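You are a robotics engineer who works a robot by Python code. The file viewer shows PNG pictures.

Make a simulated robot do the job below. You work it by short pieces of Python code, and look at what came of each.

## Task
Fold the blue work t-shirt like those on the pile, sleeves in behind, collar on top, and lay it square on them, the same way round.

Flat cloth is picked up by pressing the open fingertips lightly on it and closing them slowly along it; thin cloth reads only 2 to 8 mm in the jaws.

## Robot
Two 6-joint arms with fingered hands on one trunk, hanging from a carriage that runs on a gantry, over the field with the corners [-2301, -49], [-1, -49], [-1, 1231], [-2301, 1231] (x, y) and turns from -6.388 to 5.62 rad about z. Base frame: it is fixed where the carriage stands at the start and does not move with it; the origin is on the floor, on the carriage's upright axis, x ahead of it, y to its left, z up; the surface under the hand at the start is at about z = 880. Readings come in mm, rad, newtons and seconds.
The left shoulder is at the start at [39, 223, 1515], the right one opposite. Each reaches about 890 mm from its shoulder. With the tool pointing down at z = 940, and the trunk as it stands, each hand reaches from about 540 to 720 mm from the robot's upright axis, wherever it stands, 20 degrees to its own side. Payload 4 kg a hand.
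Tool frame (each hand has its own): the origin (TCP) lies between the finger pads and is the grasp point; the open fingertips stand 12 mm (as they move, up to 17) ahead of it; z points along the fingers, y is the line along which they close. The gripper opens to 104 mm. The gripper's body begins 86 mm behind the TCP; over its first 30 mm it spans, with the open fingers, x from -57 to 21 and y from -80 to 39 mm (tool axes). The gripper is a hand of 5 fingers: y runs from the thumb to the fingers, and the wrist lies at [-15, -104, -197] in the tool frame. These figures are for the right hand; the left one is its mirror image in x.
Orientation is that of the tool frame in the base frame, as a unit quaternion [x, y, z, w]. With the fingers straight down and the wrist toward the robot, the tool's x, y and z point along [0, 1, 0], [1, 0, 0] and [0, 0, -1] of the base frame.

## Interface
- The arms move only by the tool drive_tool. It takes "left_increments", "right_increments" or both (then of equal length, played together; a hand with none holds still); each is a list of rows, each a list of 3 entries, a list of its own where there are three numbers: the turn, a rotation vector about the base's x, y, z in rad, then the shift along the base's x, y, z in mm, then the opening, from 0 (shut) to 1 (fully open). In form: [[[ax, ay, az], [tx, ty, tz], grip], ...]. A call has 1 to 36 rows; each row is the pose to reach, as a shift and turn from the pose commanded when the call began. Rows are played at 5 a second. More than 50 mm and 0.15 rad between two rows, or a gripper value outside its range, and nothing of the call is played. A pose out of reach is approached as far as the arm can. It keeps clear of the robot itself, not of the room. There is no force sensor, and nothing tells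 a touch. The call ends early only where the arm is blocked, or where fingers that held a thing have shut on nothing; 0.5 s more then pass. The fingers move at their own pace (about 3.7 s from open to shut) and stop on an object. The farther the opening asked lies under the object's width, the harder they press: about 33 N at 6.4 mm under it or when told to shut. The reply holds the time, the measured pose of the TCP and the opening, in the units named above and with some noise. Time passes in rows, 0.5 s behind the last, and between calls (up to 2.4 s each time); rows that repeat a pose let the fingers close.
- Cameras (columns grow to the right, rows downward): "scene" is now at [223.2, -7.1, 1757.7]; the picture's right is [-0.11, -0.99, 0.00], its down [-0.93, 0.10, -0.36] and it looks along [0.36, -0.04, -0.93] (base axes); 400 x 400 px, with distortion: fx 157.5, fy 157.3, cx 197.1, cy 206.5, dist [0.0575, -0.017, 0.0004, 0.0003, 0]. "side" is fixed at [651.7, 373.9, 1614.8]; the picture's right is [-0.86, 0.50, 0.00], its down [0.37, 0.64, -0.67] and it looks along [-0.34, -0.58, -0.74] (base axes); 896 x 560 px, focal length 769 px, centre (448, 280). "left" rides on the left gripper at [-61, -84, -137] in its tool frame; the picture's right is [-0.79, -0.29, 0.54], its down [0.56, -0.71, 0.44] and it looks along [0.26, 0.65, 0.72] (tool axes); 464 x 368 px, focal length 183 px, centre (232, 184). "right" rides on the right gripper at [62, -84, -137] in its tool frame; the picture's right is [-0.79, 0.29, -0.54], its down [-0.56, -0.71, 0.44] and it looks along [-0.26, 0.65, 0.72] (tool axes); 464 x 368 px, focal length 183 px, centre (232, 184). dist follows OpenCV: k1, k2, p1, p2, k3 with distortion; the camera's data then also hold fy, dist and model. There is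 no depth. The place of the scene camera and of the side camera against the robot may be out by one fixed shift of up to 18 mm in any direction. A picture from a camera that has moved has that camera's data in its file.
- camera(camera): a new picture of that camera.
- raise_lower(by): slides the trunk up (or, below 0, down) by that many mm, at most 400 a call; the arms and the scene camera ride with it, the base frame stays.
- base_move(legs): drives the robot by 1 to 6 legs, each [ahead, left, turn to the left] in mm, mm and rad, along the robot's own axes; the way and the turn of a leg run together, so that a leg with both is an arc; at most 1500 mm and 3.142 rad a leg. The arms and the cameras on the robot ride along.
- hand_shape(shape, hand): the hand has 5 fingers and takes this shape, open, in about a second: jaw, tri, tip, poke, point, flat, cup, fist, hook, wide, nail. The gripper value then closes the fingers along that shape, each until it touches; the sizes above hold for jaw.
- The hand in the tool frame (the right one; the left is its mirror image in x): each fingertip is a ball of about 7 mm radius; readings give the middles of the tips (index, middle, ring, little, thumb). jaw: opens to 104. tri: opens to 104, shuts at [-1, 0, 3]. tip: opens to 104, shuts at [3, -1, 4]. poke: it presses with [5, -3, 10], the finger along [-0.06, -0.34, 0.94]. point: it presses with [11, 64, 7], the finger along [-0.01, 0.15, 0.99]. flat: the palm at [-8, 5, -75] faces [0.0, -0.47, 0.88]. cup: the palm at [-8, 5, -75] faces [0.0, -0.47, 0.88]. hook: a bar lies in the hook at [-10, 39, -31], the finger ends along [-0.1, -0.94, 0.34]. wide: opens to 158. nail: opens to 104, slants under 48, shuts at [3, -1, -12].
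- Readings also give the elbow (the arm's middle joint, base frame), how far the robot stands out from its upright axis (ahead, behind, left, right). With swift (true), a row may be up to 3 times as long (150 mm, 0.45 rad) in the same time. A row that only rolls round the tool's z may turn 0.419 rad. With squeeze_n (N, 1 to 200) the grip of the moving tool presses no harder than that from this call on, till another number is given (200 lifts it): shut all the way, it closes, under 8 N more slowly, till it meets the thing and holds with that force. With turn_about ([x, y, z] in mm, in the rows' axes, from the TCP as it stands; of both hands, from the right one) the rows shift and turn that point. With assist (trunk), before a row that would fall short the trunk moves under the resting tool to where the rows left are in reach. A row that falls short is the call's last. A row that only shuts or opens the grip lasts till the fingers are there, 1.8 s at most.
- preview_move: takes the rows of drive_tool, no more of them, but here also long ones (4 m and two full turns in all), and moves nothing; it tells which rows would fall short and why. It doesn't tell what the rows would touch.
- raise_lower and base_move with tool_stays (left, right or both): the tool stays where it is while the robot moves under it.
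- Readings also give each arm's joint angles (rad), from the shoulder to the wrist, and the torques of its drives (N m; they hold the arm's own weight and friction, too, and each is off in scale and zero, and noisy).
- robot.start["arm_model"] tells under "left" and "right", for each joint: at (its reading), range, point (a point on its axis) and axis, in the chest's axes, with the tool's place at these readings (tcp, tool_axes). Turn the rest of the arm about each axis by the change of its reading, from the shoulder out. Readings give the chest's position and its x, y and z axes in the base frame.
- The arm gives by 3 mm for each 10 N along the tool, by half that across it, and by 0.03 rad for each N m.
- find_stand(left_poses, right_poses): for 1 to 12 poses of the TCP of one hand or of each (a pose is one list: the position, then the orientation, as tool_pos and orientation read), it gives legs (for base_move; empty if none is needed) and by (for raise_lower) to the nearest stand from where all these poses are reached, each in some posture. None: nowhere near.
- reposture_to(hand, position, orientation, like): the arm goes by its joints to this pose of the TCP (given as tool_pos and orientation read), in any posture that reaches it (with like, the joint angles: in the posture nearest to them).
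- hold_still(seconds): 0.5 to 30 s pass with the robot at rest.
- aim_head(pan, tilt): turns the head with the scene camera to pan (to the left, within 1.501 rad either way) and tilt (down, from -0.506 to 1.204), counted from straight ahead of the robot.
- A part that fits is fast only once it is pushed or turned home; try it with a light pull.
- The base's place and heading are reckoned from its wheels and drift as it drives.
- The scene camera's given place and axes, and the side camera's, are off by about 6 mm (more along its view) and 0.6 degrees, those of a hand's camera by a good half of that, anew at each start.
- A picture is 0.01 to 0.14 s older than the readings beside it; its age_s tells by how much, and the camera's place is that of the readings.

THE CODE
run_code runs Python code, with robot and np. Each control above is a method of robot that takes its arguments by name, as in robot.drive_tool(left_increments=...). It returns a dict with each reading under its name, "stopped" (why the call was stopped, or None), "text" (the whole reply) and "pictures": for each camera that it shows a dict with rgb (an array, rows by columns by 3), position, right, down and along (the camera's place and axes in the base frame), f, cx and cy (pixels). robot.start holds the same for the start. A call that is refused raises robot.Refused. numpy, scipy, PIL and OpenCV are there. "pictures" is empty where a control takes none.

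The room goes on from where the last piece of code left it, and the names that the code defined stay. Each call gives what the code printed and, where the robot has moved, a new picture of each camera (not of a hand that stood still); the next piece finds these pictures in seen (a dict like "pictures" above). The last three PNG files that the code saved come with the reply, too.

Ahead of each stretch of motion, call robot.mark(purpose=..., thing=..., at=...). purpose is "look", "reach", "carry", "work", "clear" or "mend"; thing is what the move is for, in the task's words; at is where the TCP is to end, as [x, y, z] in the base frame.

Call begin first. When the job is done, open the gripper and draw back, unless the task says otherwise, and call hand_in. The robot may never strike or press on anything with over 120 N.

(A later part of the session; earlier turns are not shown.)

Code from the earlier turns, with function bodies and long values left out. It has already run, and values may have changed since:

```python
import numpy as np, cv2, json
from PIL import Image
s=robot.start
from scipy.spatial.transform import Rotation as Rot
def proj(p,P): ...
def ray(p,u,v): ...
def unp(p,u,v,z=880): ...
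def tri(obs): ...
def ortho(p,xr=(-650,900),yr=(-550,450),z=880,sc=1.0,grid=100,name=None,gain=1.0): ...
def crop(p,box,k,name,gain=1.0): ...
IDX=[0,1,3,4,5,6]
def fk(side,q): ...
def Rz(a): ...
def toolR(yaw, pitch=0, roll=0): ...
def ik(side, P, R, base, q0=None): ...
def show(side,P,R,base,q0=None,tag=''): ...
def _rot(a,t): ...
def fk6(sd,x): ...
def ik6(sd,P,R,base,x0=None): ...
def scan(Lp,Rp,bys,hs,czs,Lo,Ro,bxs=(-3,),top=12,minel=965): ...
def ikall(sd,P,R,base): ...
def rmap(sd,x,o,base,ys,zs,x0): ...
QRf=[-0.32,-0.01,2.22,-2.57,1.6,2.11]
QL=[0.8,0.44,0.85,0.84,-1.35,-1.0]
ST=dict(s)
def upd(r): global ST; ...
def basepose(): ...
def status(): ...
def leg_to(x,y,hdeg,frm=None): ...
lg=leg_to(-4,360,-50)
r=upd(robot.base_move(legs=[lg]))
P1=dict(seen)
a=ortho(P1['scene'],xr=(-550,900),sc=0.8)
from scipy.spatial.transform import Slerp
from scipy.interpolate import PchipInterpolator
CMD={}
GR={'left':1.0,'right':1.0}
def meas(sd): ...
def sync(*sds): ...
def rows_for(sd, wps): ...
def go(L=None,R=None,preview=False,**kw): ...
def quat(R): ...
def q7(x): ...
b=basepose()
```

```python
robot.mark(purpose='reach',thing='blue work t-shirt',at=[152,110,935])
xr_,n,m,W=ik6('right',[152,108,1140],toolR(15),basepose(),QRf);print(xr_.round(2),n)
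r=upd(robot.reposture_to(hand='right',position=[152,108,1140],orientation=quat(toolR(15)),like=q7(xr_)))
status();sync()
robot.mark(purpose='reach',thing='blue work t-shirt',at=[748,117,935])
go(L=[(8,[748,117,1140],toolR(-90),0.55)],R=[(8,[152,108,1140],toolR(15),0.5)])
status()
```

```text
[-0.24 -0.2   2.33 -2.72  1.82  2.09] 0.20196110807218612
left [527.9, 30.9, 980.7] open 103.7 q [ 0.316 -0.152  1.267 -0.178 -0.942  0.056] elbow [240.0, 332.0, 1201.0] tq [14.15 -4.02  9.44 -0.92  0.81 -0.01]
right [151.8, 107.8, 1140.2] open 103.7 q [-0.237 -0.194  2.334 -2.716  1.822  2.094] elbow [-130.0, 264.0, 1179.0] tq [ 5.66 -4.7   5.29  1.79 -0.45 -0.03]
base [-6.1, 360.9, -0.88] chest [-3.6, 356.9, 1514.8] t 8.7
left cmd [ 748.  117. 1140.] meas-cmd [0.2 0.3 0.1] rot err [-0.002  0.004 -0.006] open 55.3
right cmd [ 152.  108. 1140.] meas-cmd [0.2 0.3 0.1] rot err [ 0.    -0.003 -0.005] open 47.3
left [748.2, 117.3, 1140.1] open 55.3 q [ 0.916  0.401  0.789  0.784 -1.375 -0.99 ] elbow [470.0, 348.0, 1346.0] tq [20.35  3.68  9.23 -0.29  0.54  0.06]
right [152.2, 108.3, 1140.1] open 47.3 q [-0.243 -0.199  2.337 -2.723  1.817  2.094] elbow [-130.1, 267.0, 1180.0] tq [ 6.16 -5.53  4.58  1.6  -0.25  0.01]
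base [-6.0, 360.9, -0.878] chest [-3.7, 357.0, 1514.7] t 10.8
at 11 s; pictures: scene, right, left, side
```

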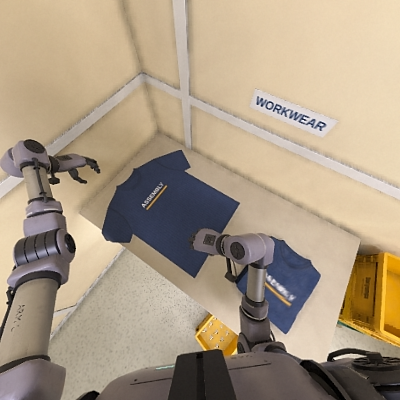

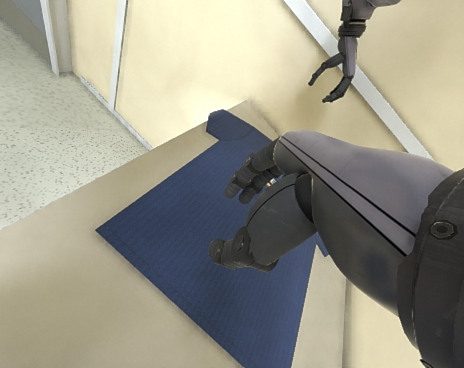

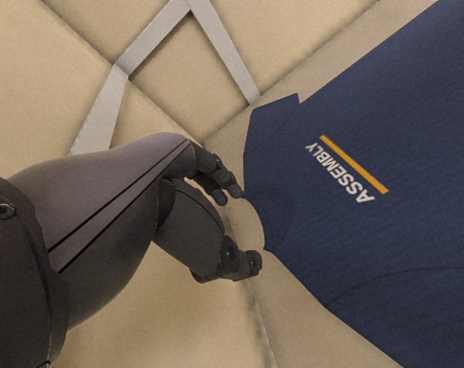

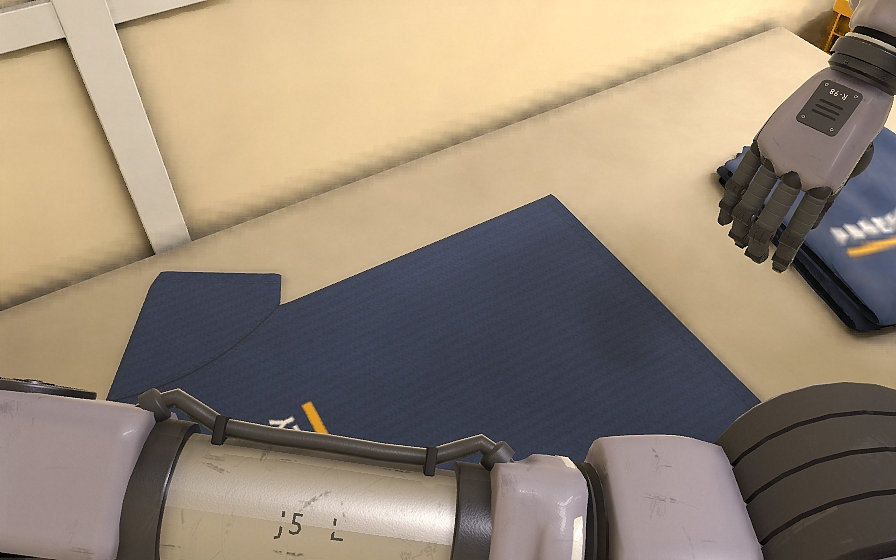

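```python
P2=dict(seen)
print(ST['left_fingertips'],ST['right_fingertips'])
robot.mark(purpose='reach',thing='blue work t-shirt',at=[748,117,940])
r=upd(robot.raise_lower(by=-200));status();sync()
P3={k:robot.camera(camera=k)['pictures'][k] for k in ('left','right','scene')}
a=ortho(P3['left'],xr=(500,900),yr=(-150,300),sc=1.8,grid=50,gain=1.3,z=881);b=ortho(P2['left'],xr=(500,900),yr=(-150,300),sc=1.8,grid=50,gain=1.3,z=881)
Image.fromarray(np.hstack([a,b])).save('o1.png')
a=ortho(P3['right'],xr=(0,400),yr=(-100,350),sc=1.8,grid=50,gain=1.3,z=881);b=ortho(P2['right'],xr=(0,400),yr=(-100,350),sc=1.8,grid=50,gain=1.3,z=881)
Image.fromarray(np.hstack([a,b])).save('o2.png')
```

```text
[[-9.5, 33.7, 3.7], [10.6, 36.8, 4.0], [29.1, 35.8, 0.9], [49.9, 36.6, -11.6], [0.2, -34.5, 2.5]] [[8.1, 29.6, 5.0], [-10.1, 33.5, 4.0], [-29.2, 34.6, 0.0], [-50.7, 32.8, -12.6], [-0.1, -27.8, 2.9]]
left [748.1, 117.0, 940.8] open 56.3 q [ 0.911  0.401  0.803  0.78  -1.379 -0.979] elbow [469.0, 348.0, 1144.0] tq [20.47  3.63  8.44 -0.16  0.49 -0.1 ]
right [152.4, 108.3, 940.2] open 51.8 q [-0.243 -0.199  2.337 -2.723  1.819  2.096] elbow [-130.0, 267.0, 980.0] tq [ 4.73 -4.52  4.58  1.78 -0.36 -0.04]
base [-6.0, 360.9, -0.878] chest [-3.3, 357.0, 1314.4] t 13.7
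at 14 s; pictures: scene, right, left, side, o1.png, o2.png
```

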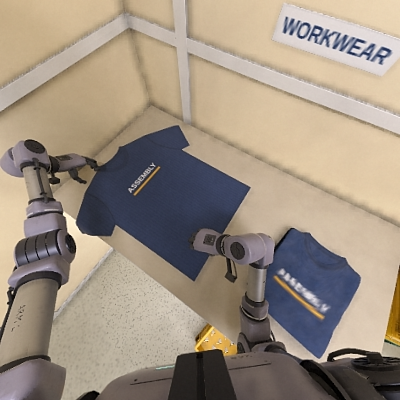

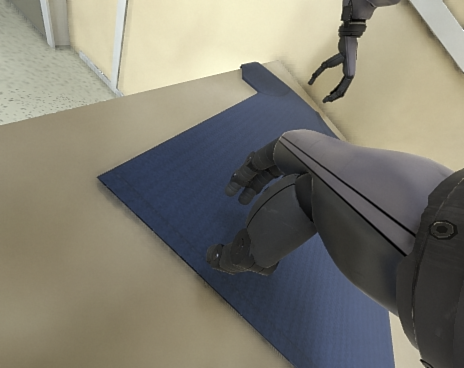

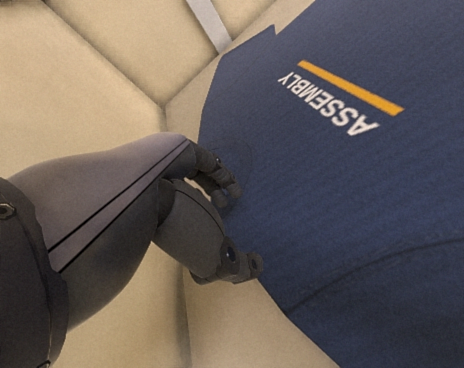

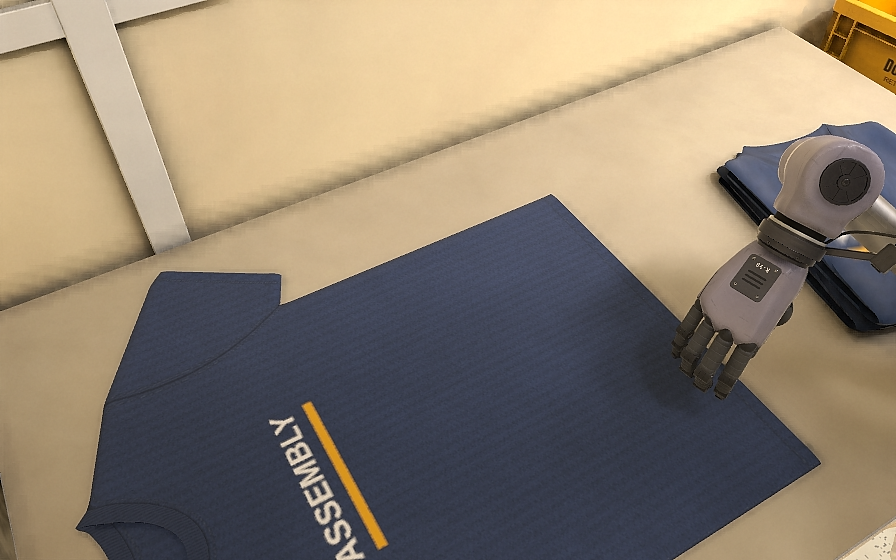

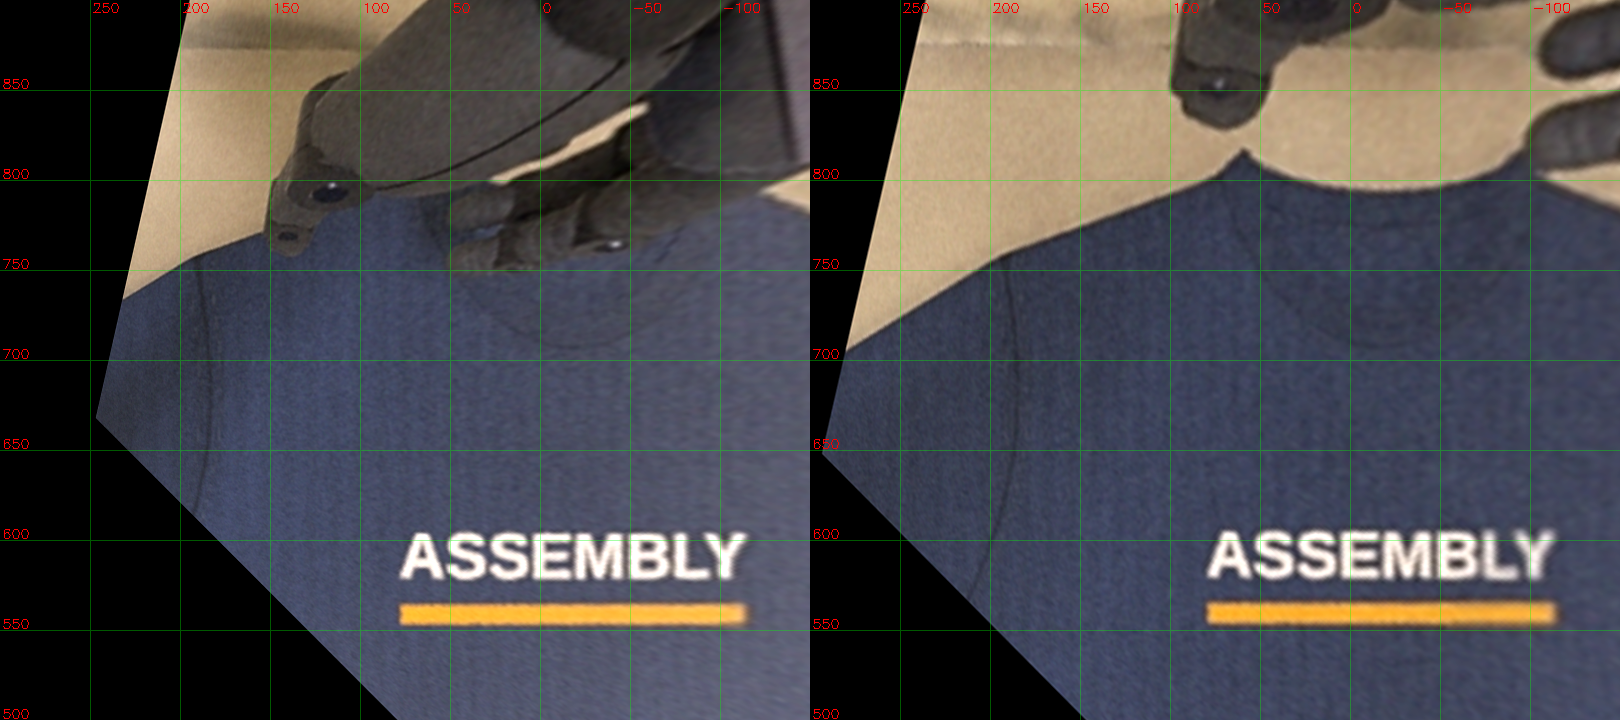

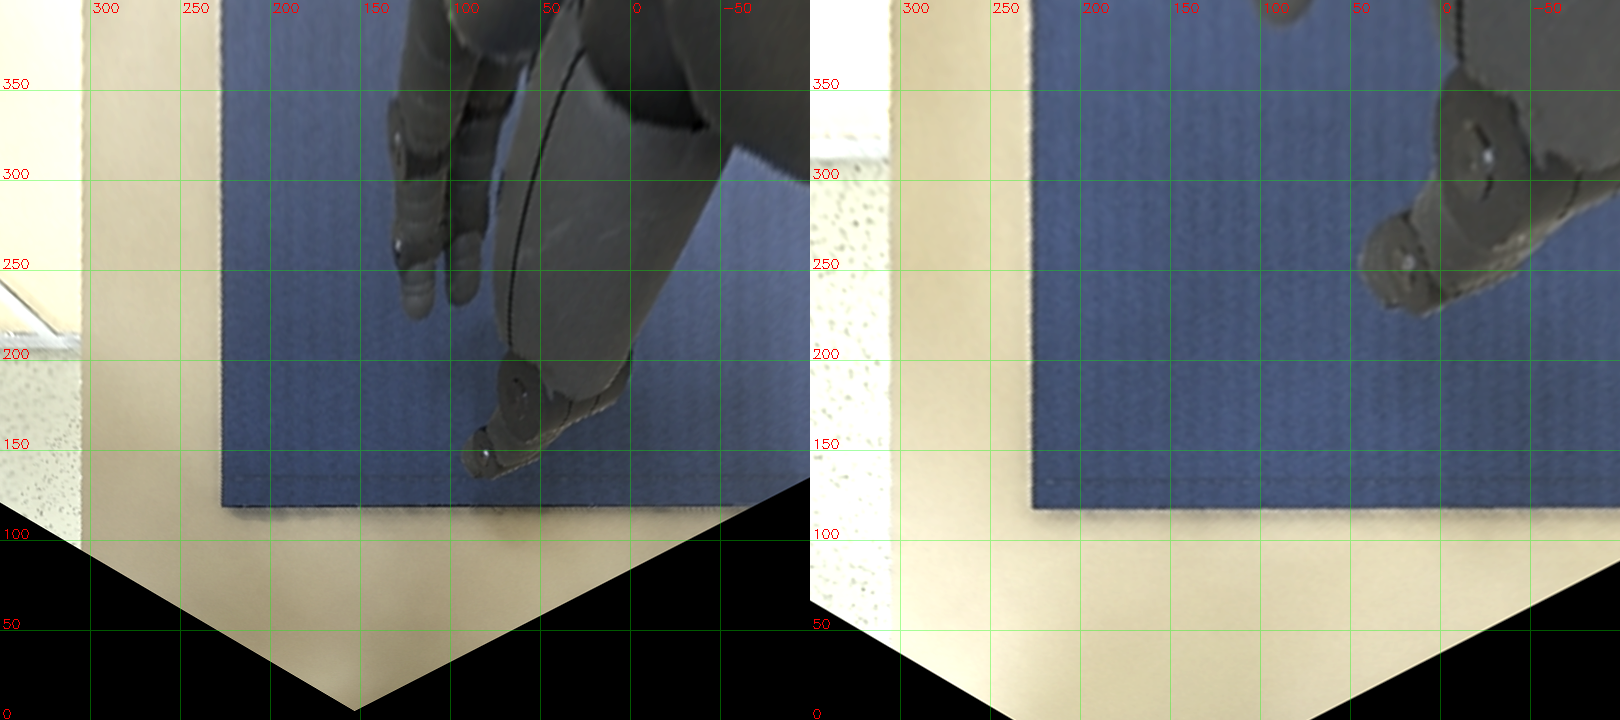

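```python
robot.mark(purpose='reach',thing='blue work t-shirt',at=[751,120,889])
go(L=[(3,[751,120,900],toolR(-90,1.3),None),(6,[751,120,889.5],None,None)],R=[(3,[150,114,900],toolR(15,1.5),None),(6,[150,114,889.5],None,None)])
status();print(ST['left_fingertips'],ST['right_fingertips'])
```

```text
left cmd [751.  120.  889.5] meas-cmd [ 1.2 -1.1  3.2] rot err [ 0.003 -0.004  0.004] open 56.5
right cmd [150.  114.  889.5] meas-cmd [0.1 0.5 2.8] rot err [-0.001  0.006  0.005] open 52.2
left [752.2, 118.9, 892.7] open 56.5 q [ 0.972  0.387  0.536  0.808 -1.22  -1.14 ] elbow [473.0, 337.0, 1160.0] tq [15.86  2.22  6.58 -0.5   0.54 -0.1 ]
right [150.1, 114.5, 892.3] open 52.2 q [-0.333 -0.166  2.232 -2.679  1.634  2.016] elbow [-158.0, 283.0, 984.0] tq [ 2.88 -3.65  3.69  0.08 -0.43 -0.2 ]
base [-6.1, 360.9, -0.878] chest [-3.2, 356.9, 1314.5] t 15.4
[[-8.9, 35.1, 4.4], [10.1, 34.9, 4.3], [29.1, 35.8, 0.9], [49.9, 36.6, -11.6], [-1.0, -36.8, 2.1]] [[8.2, 32.6, 4.0], [-9.7, 32.9, 3.4], [-29.2, 34.6, 0.0], [-50.1, 33.7, -11.6], [-0.1, -34.4, 3.2]]
at 15 s; pictures: scene, right, left, side
```

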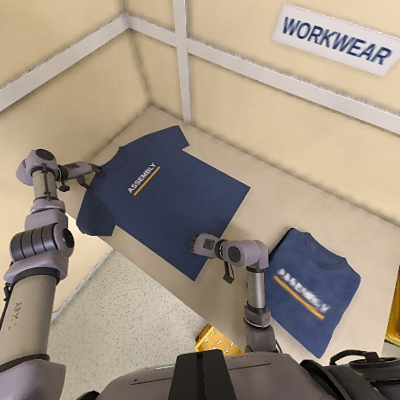

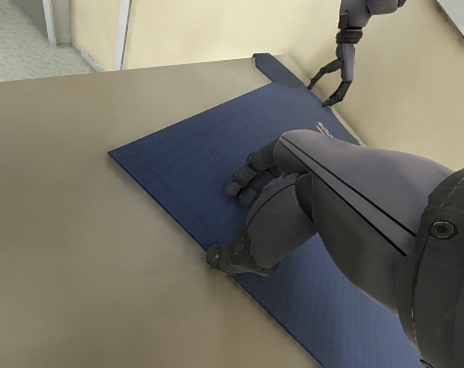

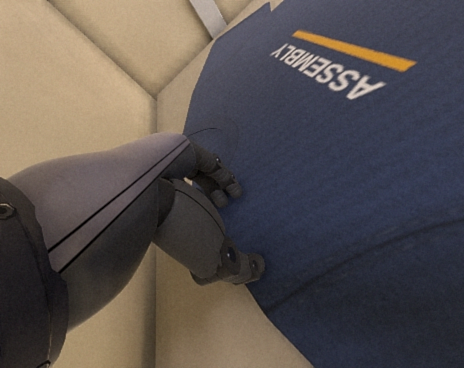

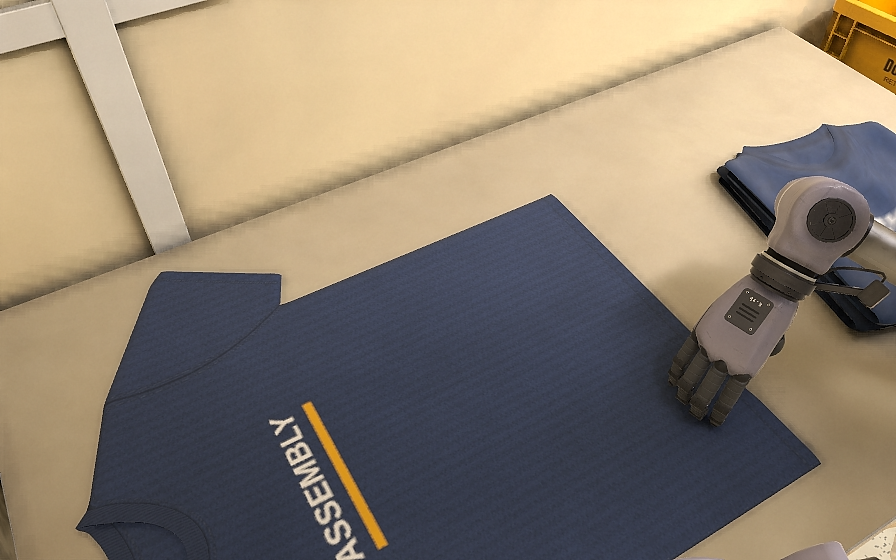

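```python
robot.mark(purpose='reach',thing='blue work t-shirt',at=[746,120,890])
go(L=[(11,[746,120,890],None,0.0),(15,[746,120,890],None,0.0)],R=[(11,[159,115,890],None,0.0),(15,[159,115,890],None,0.0)])
status();print(ST['left_fingertips'],ST['right_fingertips'])
def shots(names=('left','right'),box=(120,100,340,330),k=4,gain=1.6):
    ims=[]
    for n in names:
        p=robot.camera(camera=n)['pictures'][n]
        im=np.clip(p['rgb'][box[1]:box[3],box[0]:box[2]].astype(float)*gain,0,255).astype(np.uint8)
        ims.append(np.array(Image.fromarray(im).resize((im.shape[1]*k,im.shape[0]*k),Image.LANCZOS)))
    Image.fromarray(np.hstack(ims)).save('hands.png')
shots()
```

```text
left cmd [746. 120. 890.] meas-cmd [ 1.8 -1.7  2. ] rot err [-0.003 -0.004  0.004] open 5.6
right cmd [159. 115. 890.] meas-cmd [-0.1 -0.4  2.6] rot err [-0.004  0.     0.005] open 3.8
left [747.8, 118.3, 892.0] open 5.6 q [ 0.916  0.391  0.635  0.82  -1.241 -1.098] elbow [468.0, 344.0, 1145.0] tq [16.59  4.    7.1  -0.64  0.04 -0.12]
right [158.9, 114.6, 892.6] open 3.8 q [-0.326 -0.197  2.22  -2.702  1.634  1.995] elbow [-148.0, 288.0, 985.0] tq [ 1.25 -3.86  3.85  0.16 -0.16 -0.12]
base [-6.0, 360.9, -0.88] chest [-2.9, 356.6, 1314.3] t 20.1
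[[-6.2, 10.6, 3.1], [10.2, 8.8, 1.7], [26.1, 7.8, 0.4], [45.2, 8.3, -12.2], [-0.4, 5.2, -1.5]] [[6.5, 9.4, 4.2], [-10.0, 9.9, 3.5], [-25.3, 4.0, 0.5], [-43.4, 3.9, -11.9], [-1.8, -3.5, 0.2]]
at 20 s; pictures: scene, right, left, side, hands.png
```

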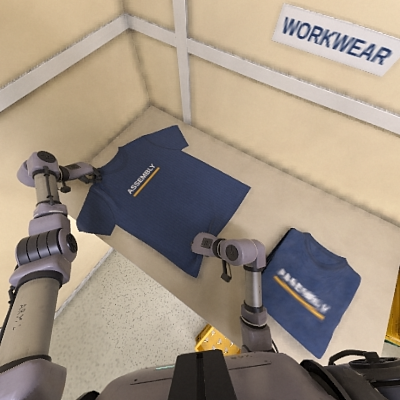

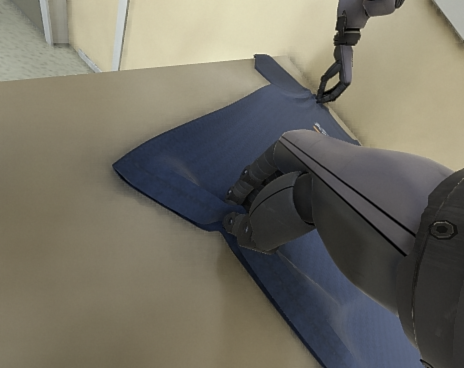

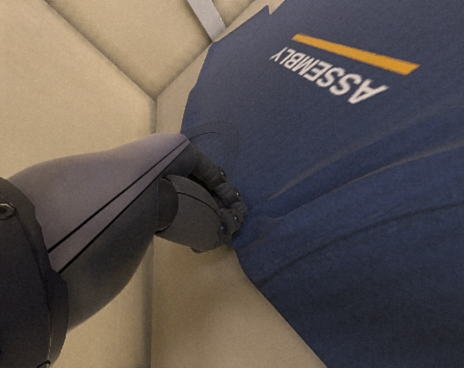

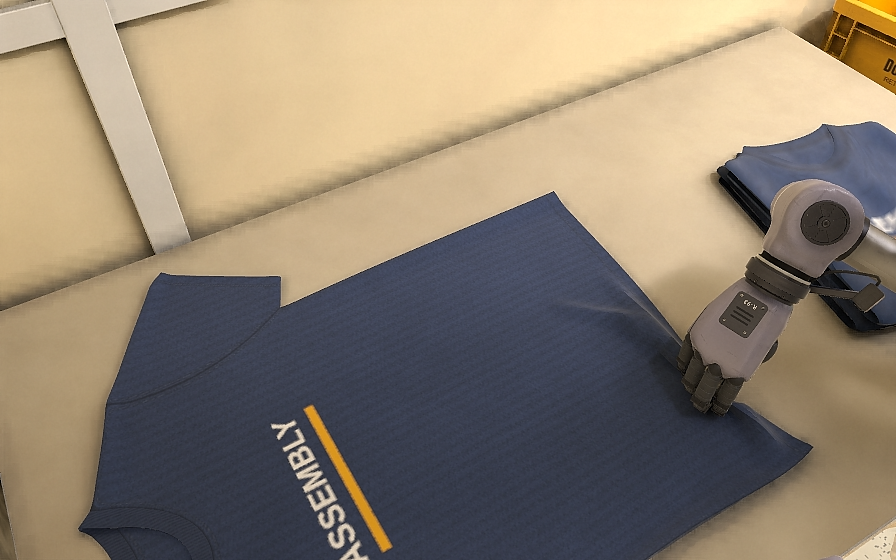

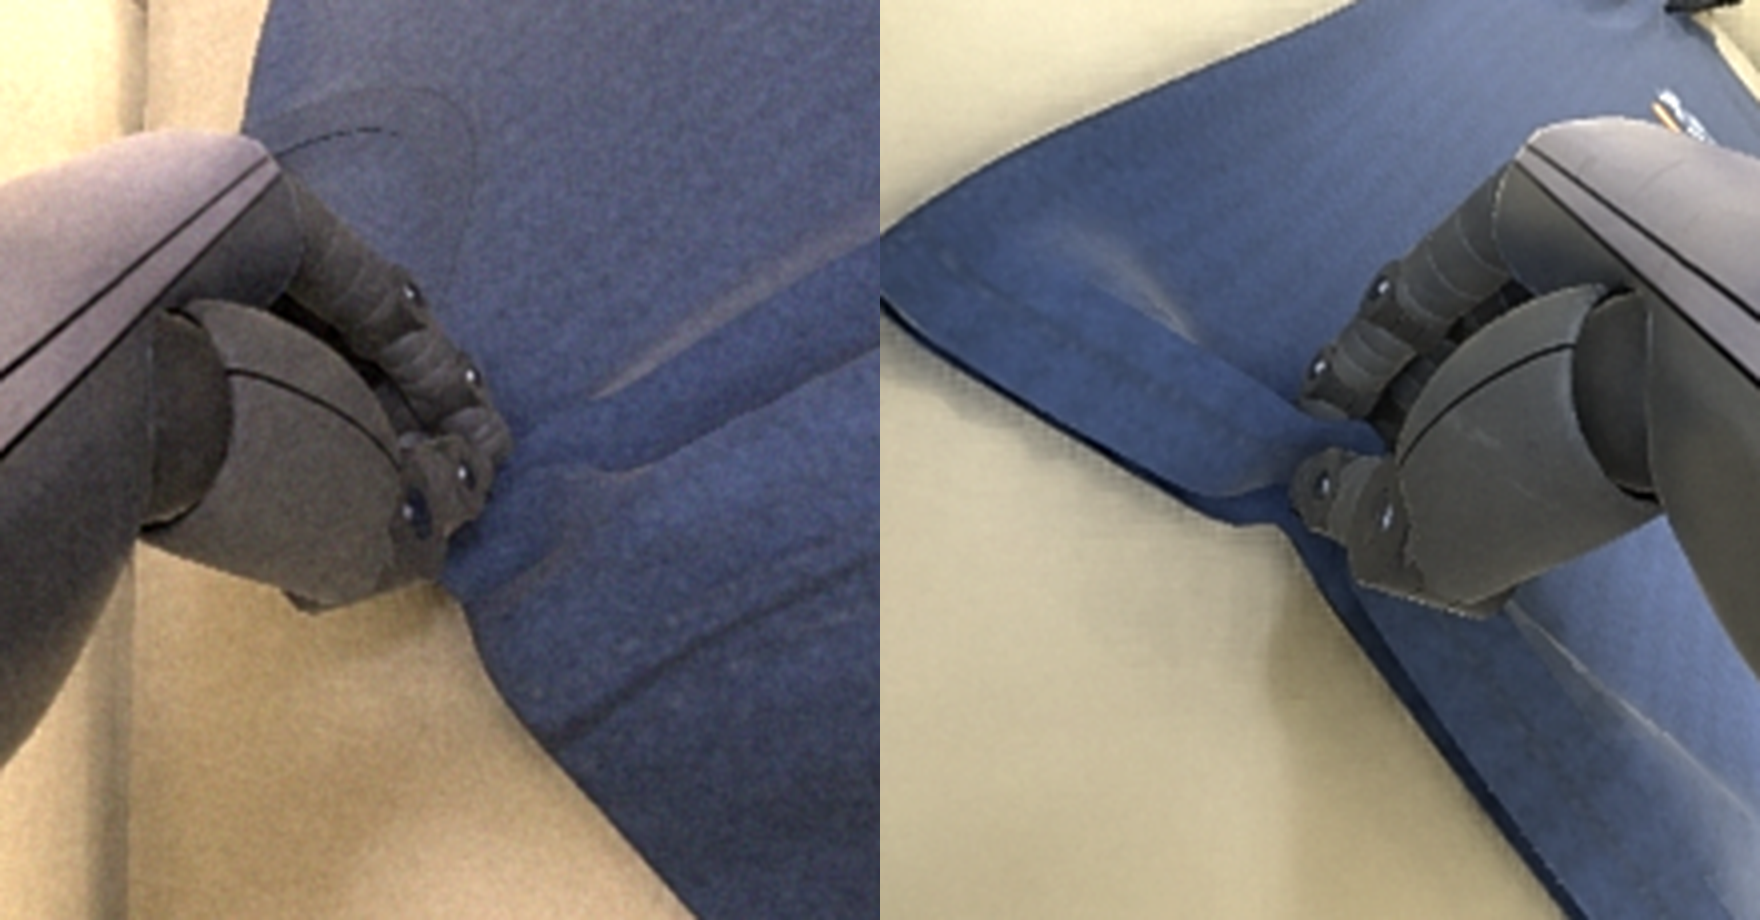

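```python
robot.mark(purpose='work',thing='blue work t-shirt',at=[735,80,970])
go(L=[(2,[746,118,905],None,0.0),(7,[736,75,970],toolR(-90,3,5),0.0)],R=[(2,[159,113,905],None,0.0),(7,[147,70,970],toolR(15,10),0.0)])
status();print(ST['left_fingertips'],ST['right_fingertips'])
shots(box=(100,100,340,368),k=3)
```

```text
left cmd [736.  75. 970.] meas-cmd [ 10.2  43.9 -73.7] rot err [0.03  0.085 0.003] open 4.9
right cmd [147.  70. 970.] meas-cmd [ 11.8  44.7 -77.2] rot err [-0.042  0.143  0.004] open 2.5
left [746.2, 118.9, 896.3] open 4.9 q [ 0.901  0.393  0.677  0.815 -1.262 -1.075] elbow [466.0, 347.0, 1141.0] tq [19.68  4.7   8.63 -0.34  0.26  0.03]
right [158.8, 114.7, 892.8] open 2.5 q [-0.325 -0.197  2.22  -2.702  1.634  1.997] elbow [-148.0, 288.0, 985.0] tq [ 1.21 -2.97  3.38  0.08  0.1  -0.09]
base [-6.0, 360.9, -0.878] chest [-3.1, 356.8, 1314.3] t 20.9
[[-6.2, 10.6, 3.1], [9.9, 8.0, 1.9], [26.1, 7.8, 0.4], [45.2, 8.3, -12.2], [-0.4, 5.2, -1.5]] [[6.5, 9.4, 4.2], [-10.0, 9.9, 3.5], [-26.4, 3.7, 1.1], [-44.1, 3.4, -11.9], [-1.8, -3.5, 0.2]]
at 21 s; pictures: scene, left, side, hands.png
```

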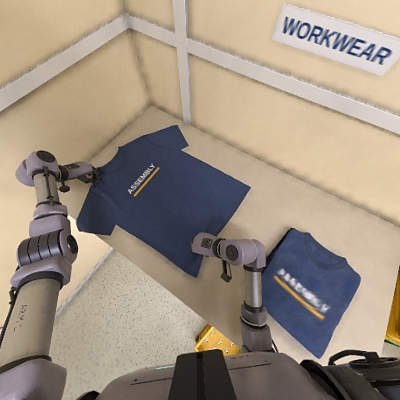

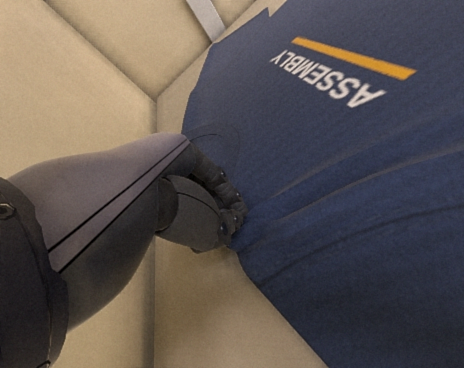

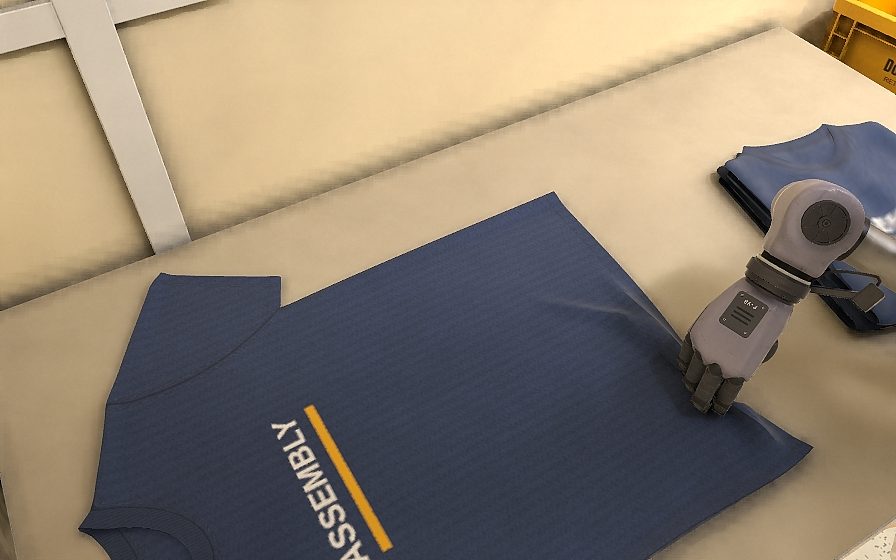

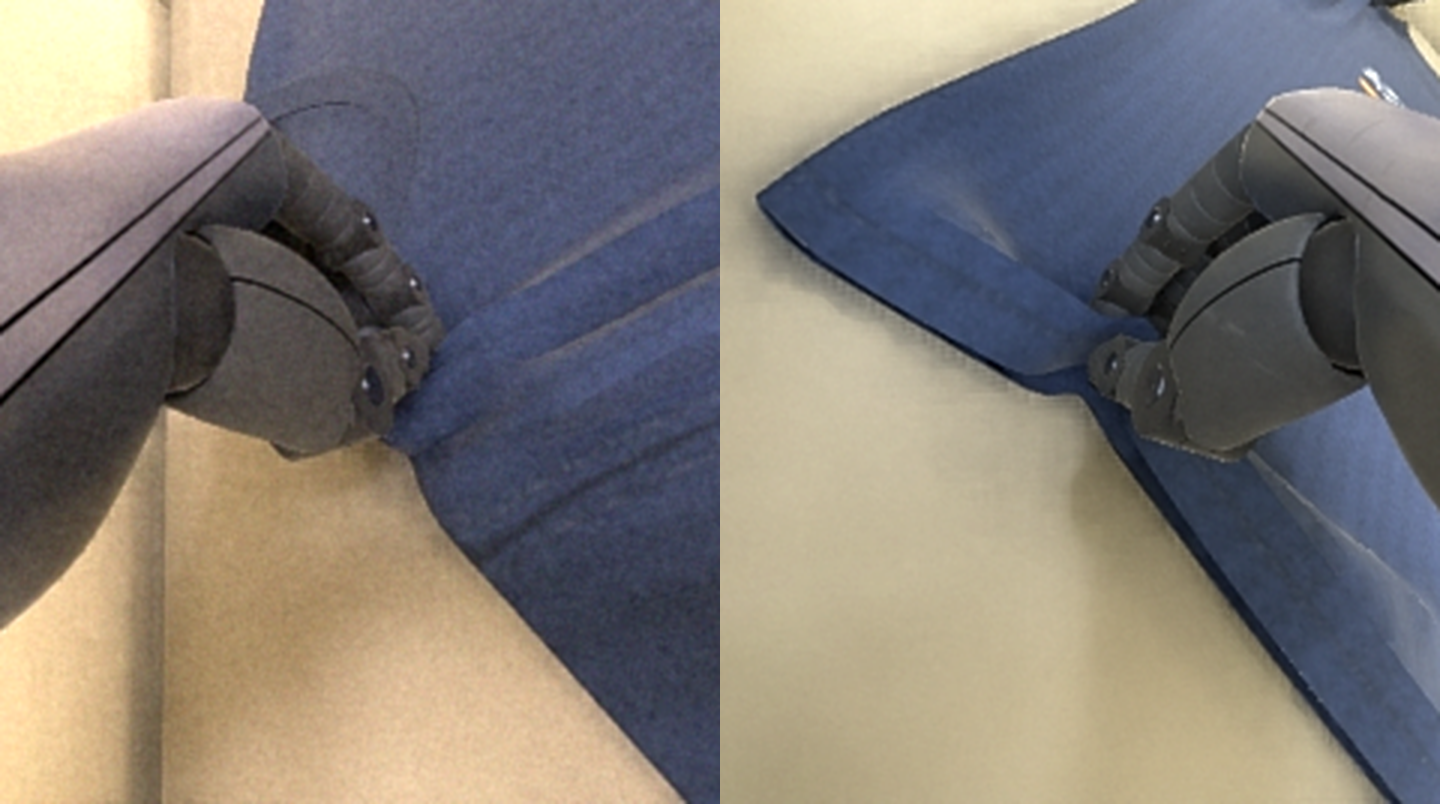

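```python
sync()
go(L=[(2,[746,118,905],None,0.0),(7,[736,75,970],toolR(-90,3,5),0.0)],R=[(2,[159,113,905],None,0.0),(7,[147,70,970],toolR(15,10),0.0)],preview=True)
print(ST['text'])
```

```text
right hand would fall short: row 1, 2 (row 1: the arm would meet the robot's body; short by 5.0 mm and 0.0 rad; another posture of the arm reaches the last pose; with assist the robot looks for a place from which the rows are in reach)
left fingertips at the last pose, as now bent (base frame): [[730.0, 65.0, 967.0], [746.0, 67.0, 969.0], [762.0, 68.0, 972.0], [780.0, 68.0, 986.0], [736.0, 71.0, 972.0]]
right fingertips at the last pose, as now bent (base frame): [[154.0, 78.0, 965.0], [159.0, 63.0, 965.0], [156.0, 46.0, 966.0], [159.0, 28.0, 979.0], [144.0, 67.0, 966.0]]
t: 20.9
left_tool_pos: [746.2, 118.9, 896.3]
left_orientation: [1.0, 0.001, 0.001, 0.011]
left_opening: 4.9
left_shape: jaw
left_fingertips: [[-6.2, 10.6, 3.1], [9.9, 8.0, 1.9], [26.1, 7.8, 0.4], [45.2, 8.3, -12.2], [-0.4, 5.2, -1.5]]
left_joint angles: [0.901, 0.393, 0.0, 0.677, 0.815, -1.262, -1.075]
left_joint torques: [19.68, 4.7, 0.1, 8.63, -0.34, 0.26, 0.03]
left_elbow: [466.0, 347.0, 1141.0]
right_tool_pos: [158.8, 114.7, 892.8]
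right_orientation: [0.607, 0.795, 0.009, 0.009]
right_opening: 2.5
right_shape: jaw
right_fingertips: [[6.5, 9.4, 4.2], [-10.0, 9.9, 3.5], [-26.4, 3.7, 1.1], [-44.1, 3.4, -11.9], [-1.8, -3.5, 0.2]]
right_joint angles: [-0.325, -0.197, 0.0, 2.22, -2.702, 1.634, 1.997]
right_joint torques: [1.21, -2.97, 0.76, 3.38, 0.08, 0.1, -0.09]
right_elbow: [-148.0, 288.0, 985.0]
right hand out of reach, approached as far as the arm can: row 1 (row 1: the arm would meet the robot's body; short by 7.0 mm and 0.0 rad)
left joints allow a turn about the tool's z of: [0.0, -2.269]
right joints allow a turn about the tool's z of: [0.0, -0.524]
trunk travel left (down, up): [-488.0, 312.0]
robot x, y, heading: [-6.0, 360.9, -0.878]
stands out: [720.0, 100.0, 560.0, 290.0]
chest position: [-3.1, 356.8, 1314.3]
chest axes: [[0.6395, -0.7688, 0.0003], [0.7688, 0.6395, 0.0], [-0.0002, 0.0002, 1.0]]
head pan, tilt: [-0.112, 1.201]
at 21 s; pictures: scene, side
```

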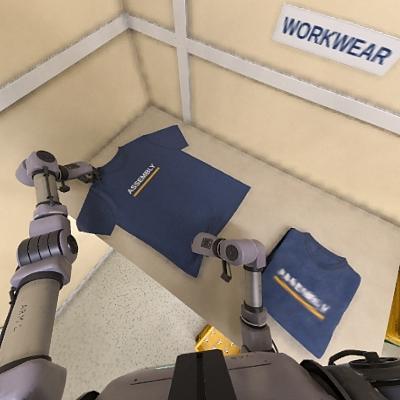

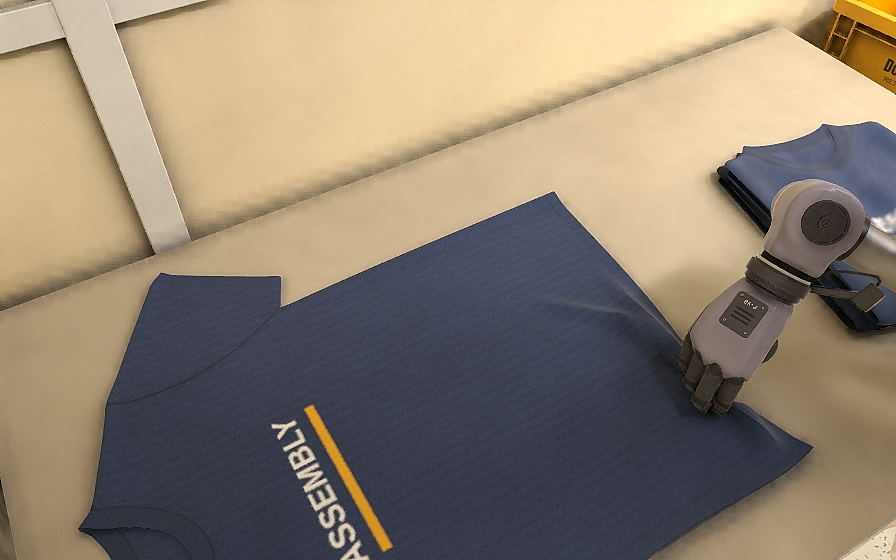

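```python
def upd(r):
    ST.update({k:v for k,v in r.items() if k!='pictures'})
    if r.get('stopped'): print('STOPPED:',r['stopped'])
    for l in r['text'].split('\n'):
        if any(w in l for w in ('reach','short','block','bump','cut','nothing')): print('!!',l)
    return r
_go=go
def go(L=None,R=None,preview=False,check=True,**kw):
    a={}
    for sd,w in (('left',L),('right',R)):
        if w: a[sd+'_increments']=rows_for(sd,w)[0]
    if preview or check:
        t=robot.preview_move(**a)['text']
        ok='every row is in reach' in t
        if preview or not ok:
            print('PREVIEW:',[l for l in t.split('\n') if 'fingertips' not in l]);return ok
    r=_go(L,R,**kw)
    if 'out of reach' in r['text'] or r.get('stopped'): sync()
    return r
robot.mark(purpose='work',thing='blue work t-shirt',at=[746,119,996])
r=upd(robot.raise_lower(by=100));status();sync()
print(ST['left_fingertips'],ST['right_fingertips'])
shots(box=(100,100,340,368),k=3)
```

```text
left [745.5, 119.2, 995.3] open 4.9 q [ 0.901  0.393  0.674  0.817 -1.26  -1.077] elbow [466.0, 347.0, 1241.0] tq [20.43  4.99  9.21 -0.4   0.41  0.02]
right [158.2, 115.0, 989.3] open 0.7 q [-0.326 -0.197  2.211 -2.704  1.627  1.993] elbow [-148.0, 288.0, 1085.0] tq [ 3.29 -5.05  5.52  1.65 -0.06 -0.08]
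base [-6.1, 360.9, -0.878] chest [-3.4, 357.0, 1414.5] t 22.8
[[-6.2, 10.6, 3.1], [9.9, 8.0, 1.9], [26.1, 7.8, 0.4], [45.6, 6.9, -11.9], [-0.4, 5.2, -1.5]] [[5.9, 7.4, 3.8], [-9.8, 9.8, 4.5], [-26.8, 2.1, 1.2], [-44.1, 3.4, -11.9], [-1.4, -1.8, -0.1]]
at 23 s; pictures: scene, right, left, side, hands.png
```

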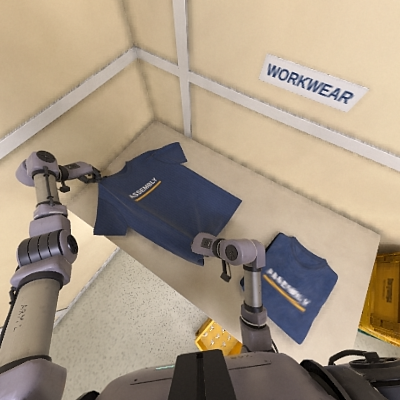

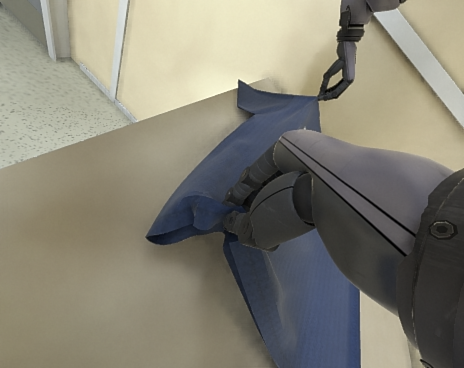

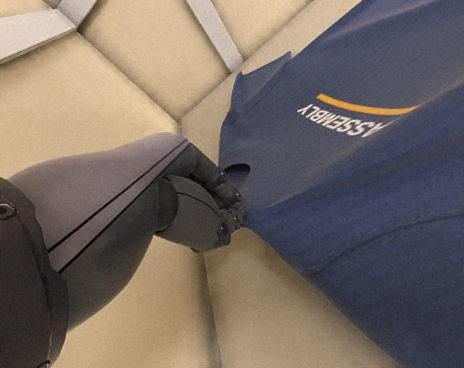

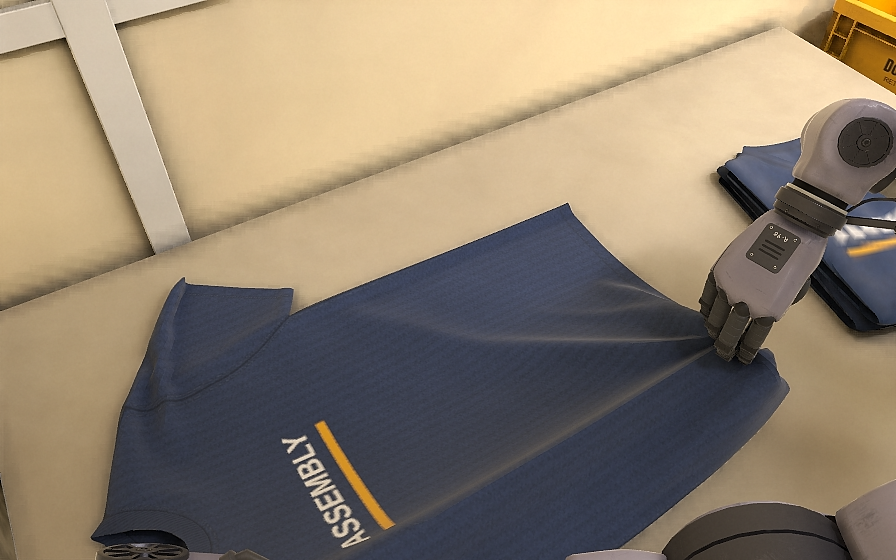

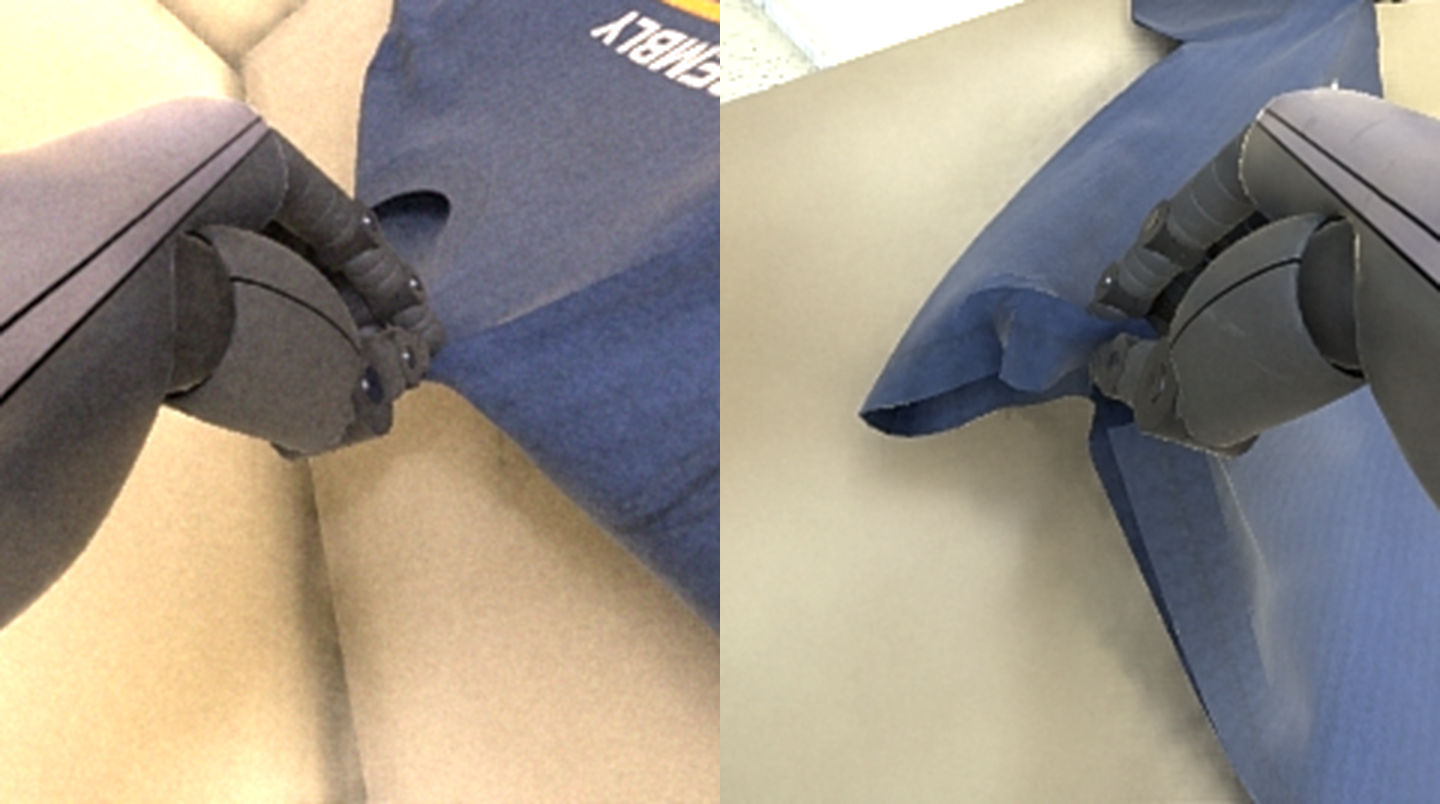

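```python
robot.mark(purpose='work',thing='blue work t-shirt',at=[628,-25,1110])
L=[(4,[715,85,1025],toolR(-90,1,5),0.0),(12,[628,-25,1110],toolR(-90,0,15),0.0)]
R=[(4,[127,81,1022],toolR(15,6),0.0),(12,[39,-28,1108],toolR(15,20),0.0)]
go(L,R);status()
print(ST['left_fingertips'],ST['right_fingertips'])
shots(box=(100,100,340,368),k=3)
```

```text
left cmd [ 628.  -25. 1110.] meas-cmd [0.5 0.7 0.7] rot err [-0.    -0.001 -0.   ] open 4.9
right cmd [  39.  -28. 1108.] meas-cmd [-0.1  0.4  0.7] rot err [ 0.004  0.004 -0.002] open 0.4
left [628.5, -24.3, 1110.7] open 4.9 q [ 0.778 -0.009  1.311  0.222 -1.435 -0.733] elbow [360.0, 265.0, 1191.0] tq [20.05 -0.73  8.96 -0.61  0.79  0.  ]
right [38.9, -27.6, 1108.7] open 0.4 q [-0.461  1.196  2.149 -1.265  0.668  2.051] elbow [-414.0, 1.0, 1288.0] tq [ 5.84 13.82  3.23  1.39 -0.35  0.  ]
base [-6.0, 360.9, -0.878] chest [-3.0, 357.3, 1414.5] t 26.4
[[-6.2, 10.6, 3.1], [9.9, 8.0, 1.9], [26.1, 7.8, 0.4], [45.6, 6.9, -11.9], [-0.4, 5.2, -1.5]] [[5.9, 7.4, 3.8], [-9.8, 10.4, 5.5], [-26.2, 2.0, -0.2], [-44.2, 2.1, -11.7], [-3.3, -1.0, 0.5]]
at 27 s; pictures: scene, right, left, side, hands.png
```

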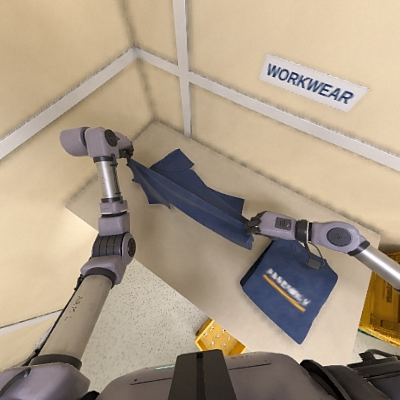

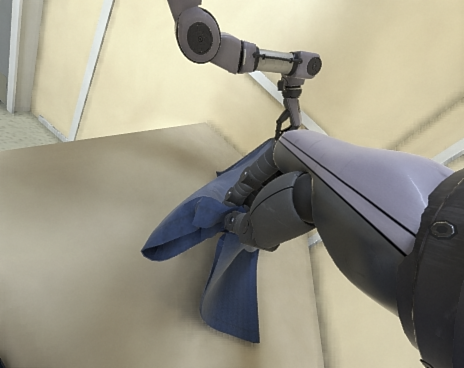

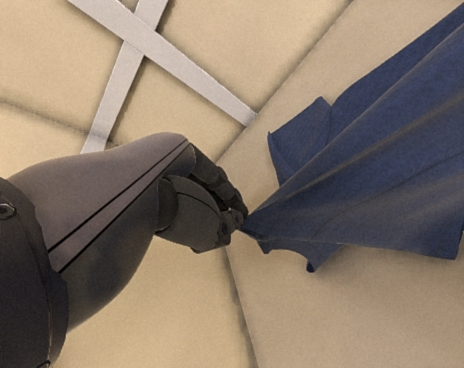

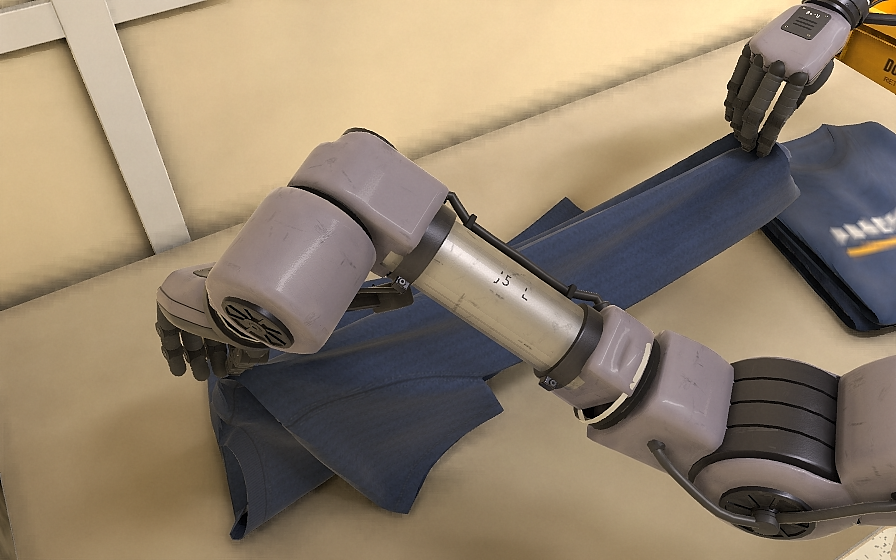

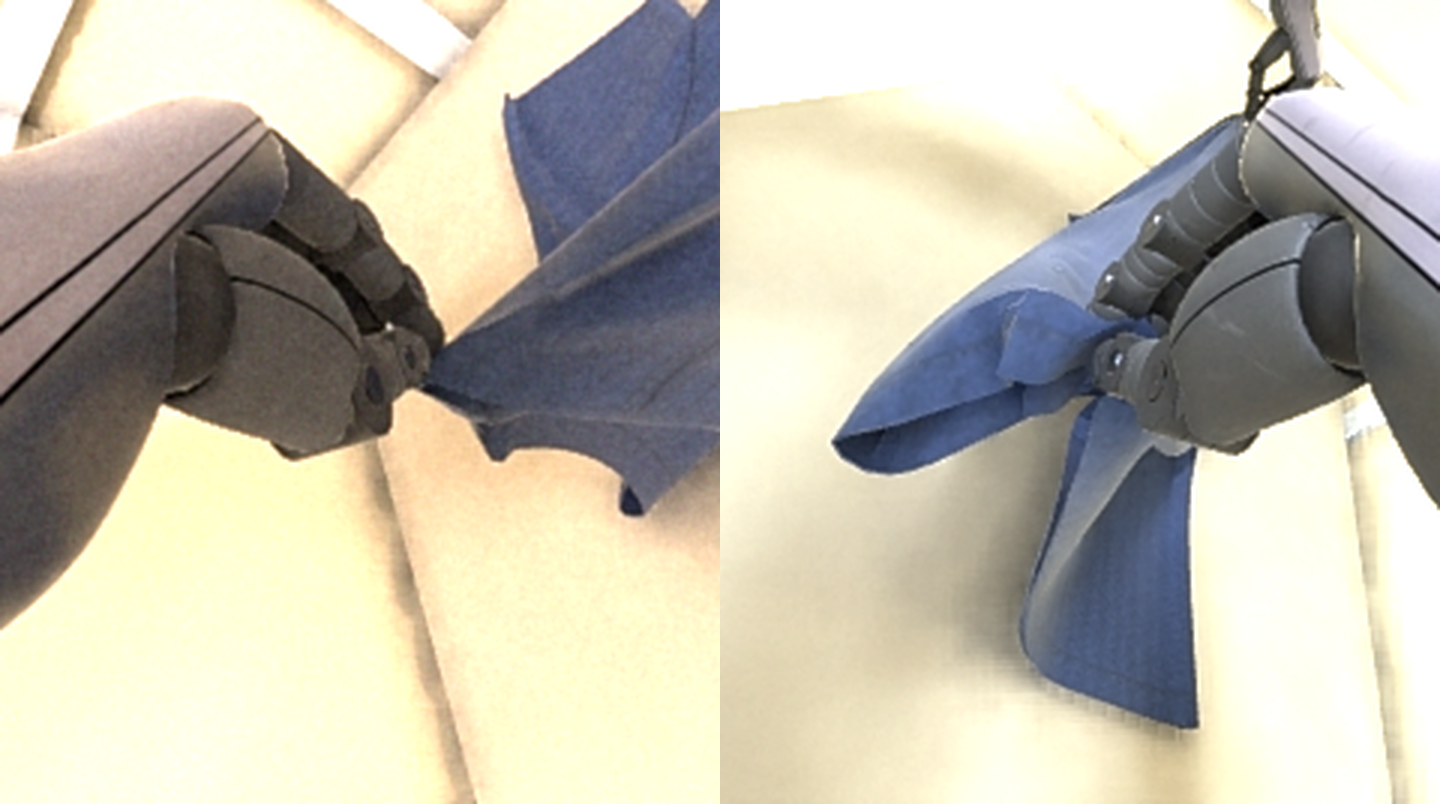

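```python
def odo():
    b=ST['robot x, y, heading'];return (b[0],b[1],float(np.degrees(b[2])),ST['chest position'][2])
def shift(dx,dy,dh=0,**kw):
    b=odo();r=upd(robot.base_move(legs=[leg_to(b[0]+dx,b[1]+dy,b[2]+dh,b)],**kw));sync();return r
robot.mark(purpose='work',thing='blue work t-shirt',at=[628,420,1320])
upd(robot.raise_lower(by=208));sync()
shift(0,445);status()
print(ST['stands out'])
```

```text
left [630.0, 425.7, 1318.8] open 4.9 q [ 0.778 -0.007  1.312  0.225 -1.435 -0.733] elbow [361.0, 715.0, 1399.0] tq [20.93 -1.17  8.87 -0.82  0.82  0.  ]
right [40.3, 421.3, 1316.3] open 0.4 q [-0.469  1.199  2.15  -1.262  0.654  2.039] elbow [-413.0, 450.0, 1497.0] tq [ 6.89 13.5   3.    1.6  -0.25 -0.08]
base [-5.9, 806.1, -0.874] chest [-2.2, 806.1, 1622.6] t 33.2
[750.0, 90.0, 320.0, 620.0]
at 33 s; pictures: scene, right, left, side
```

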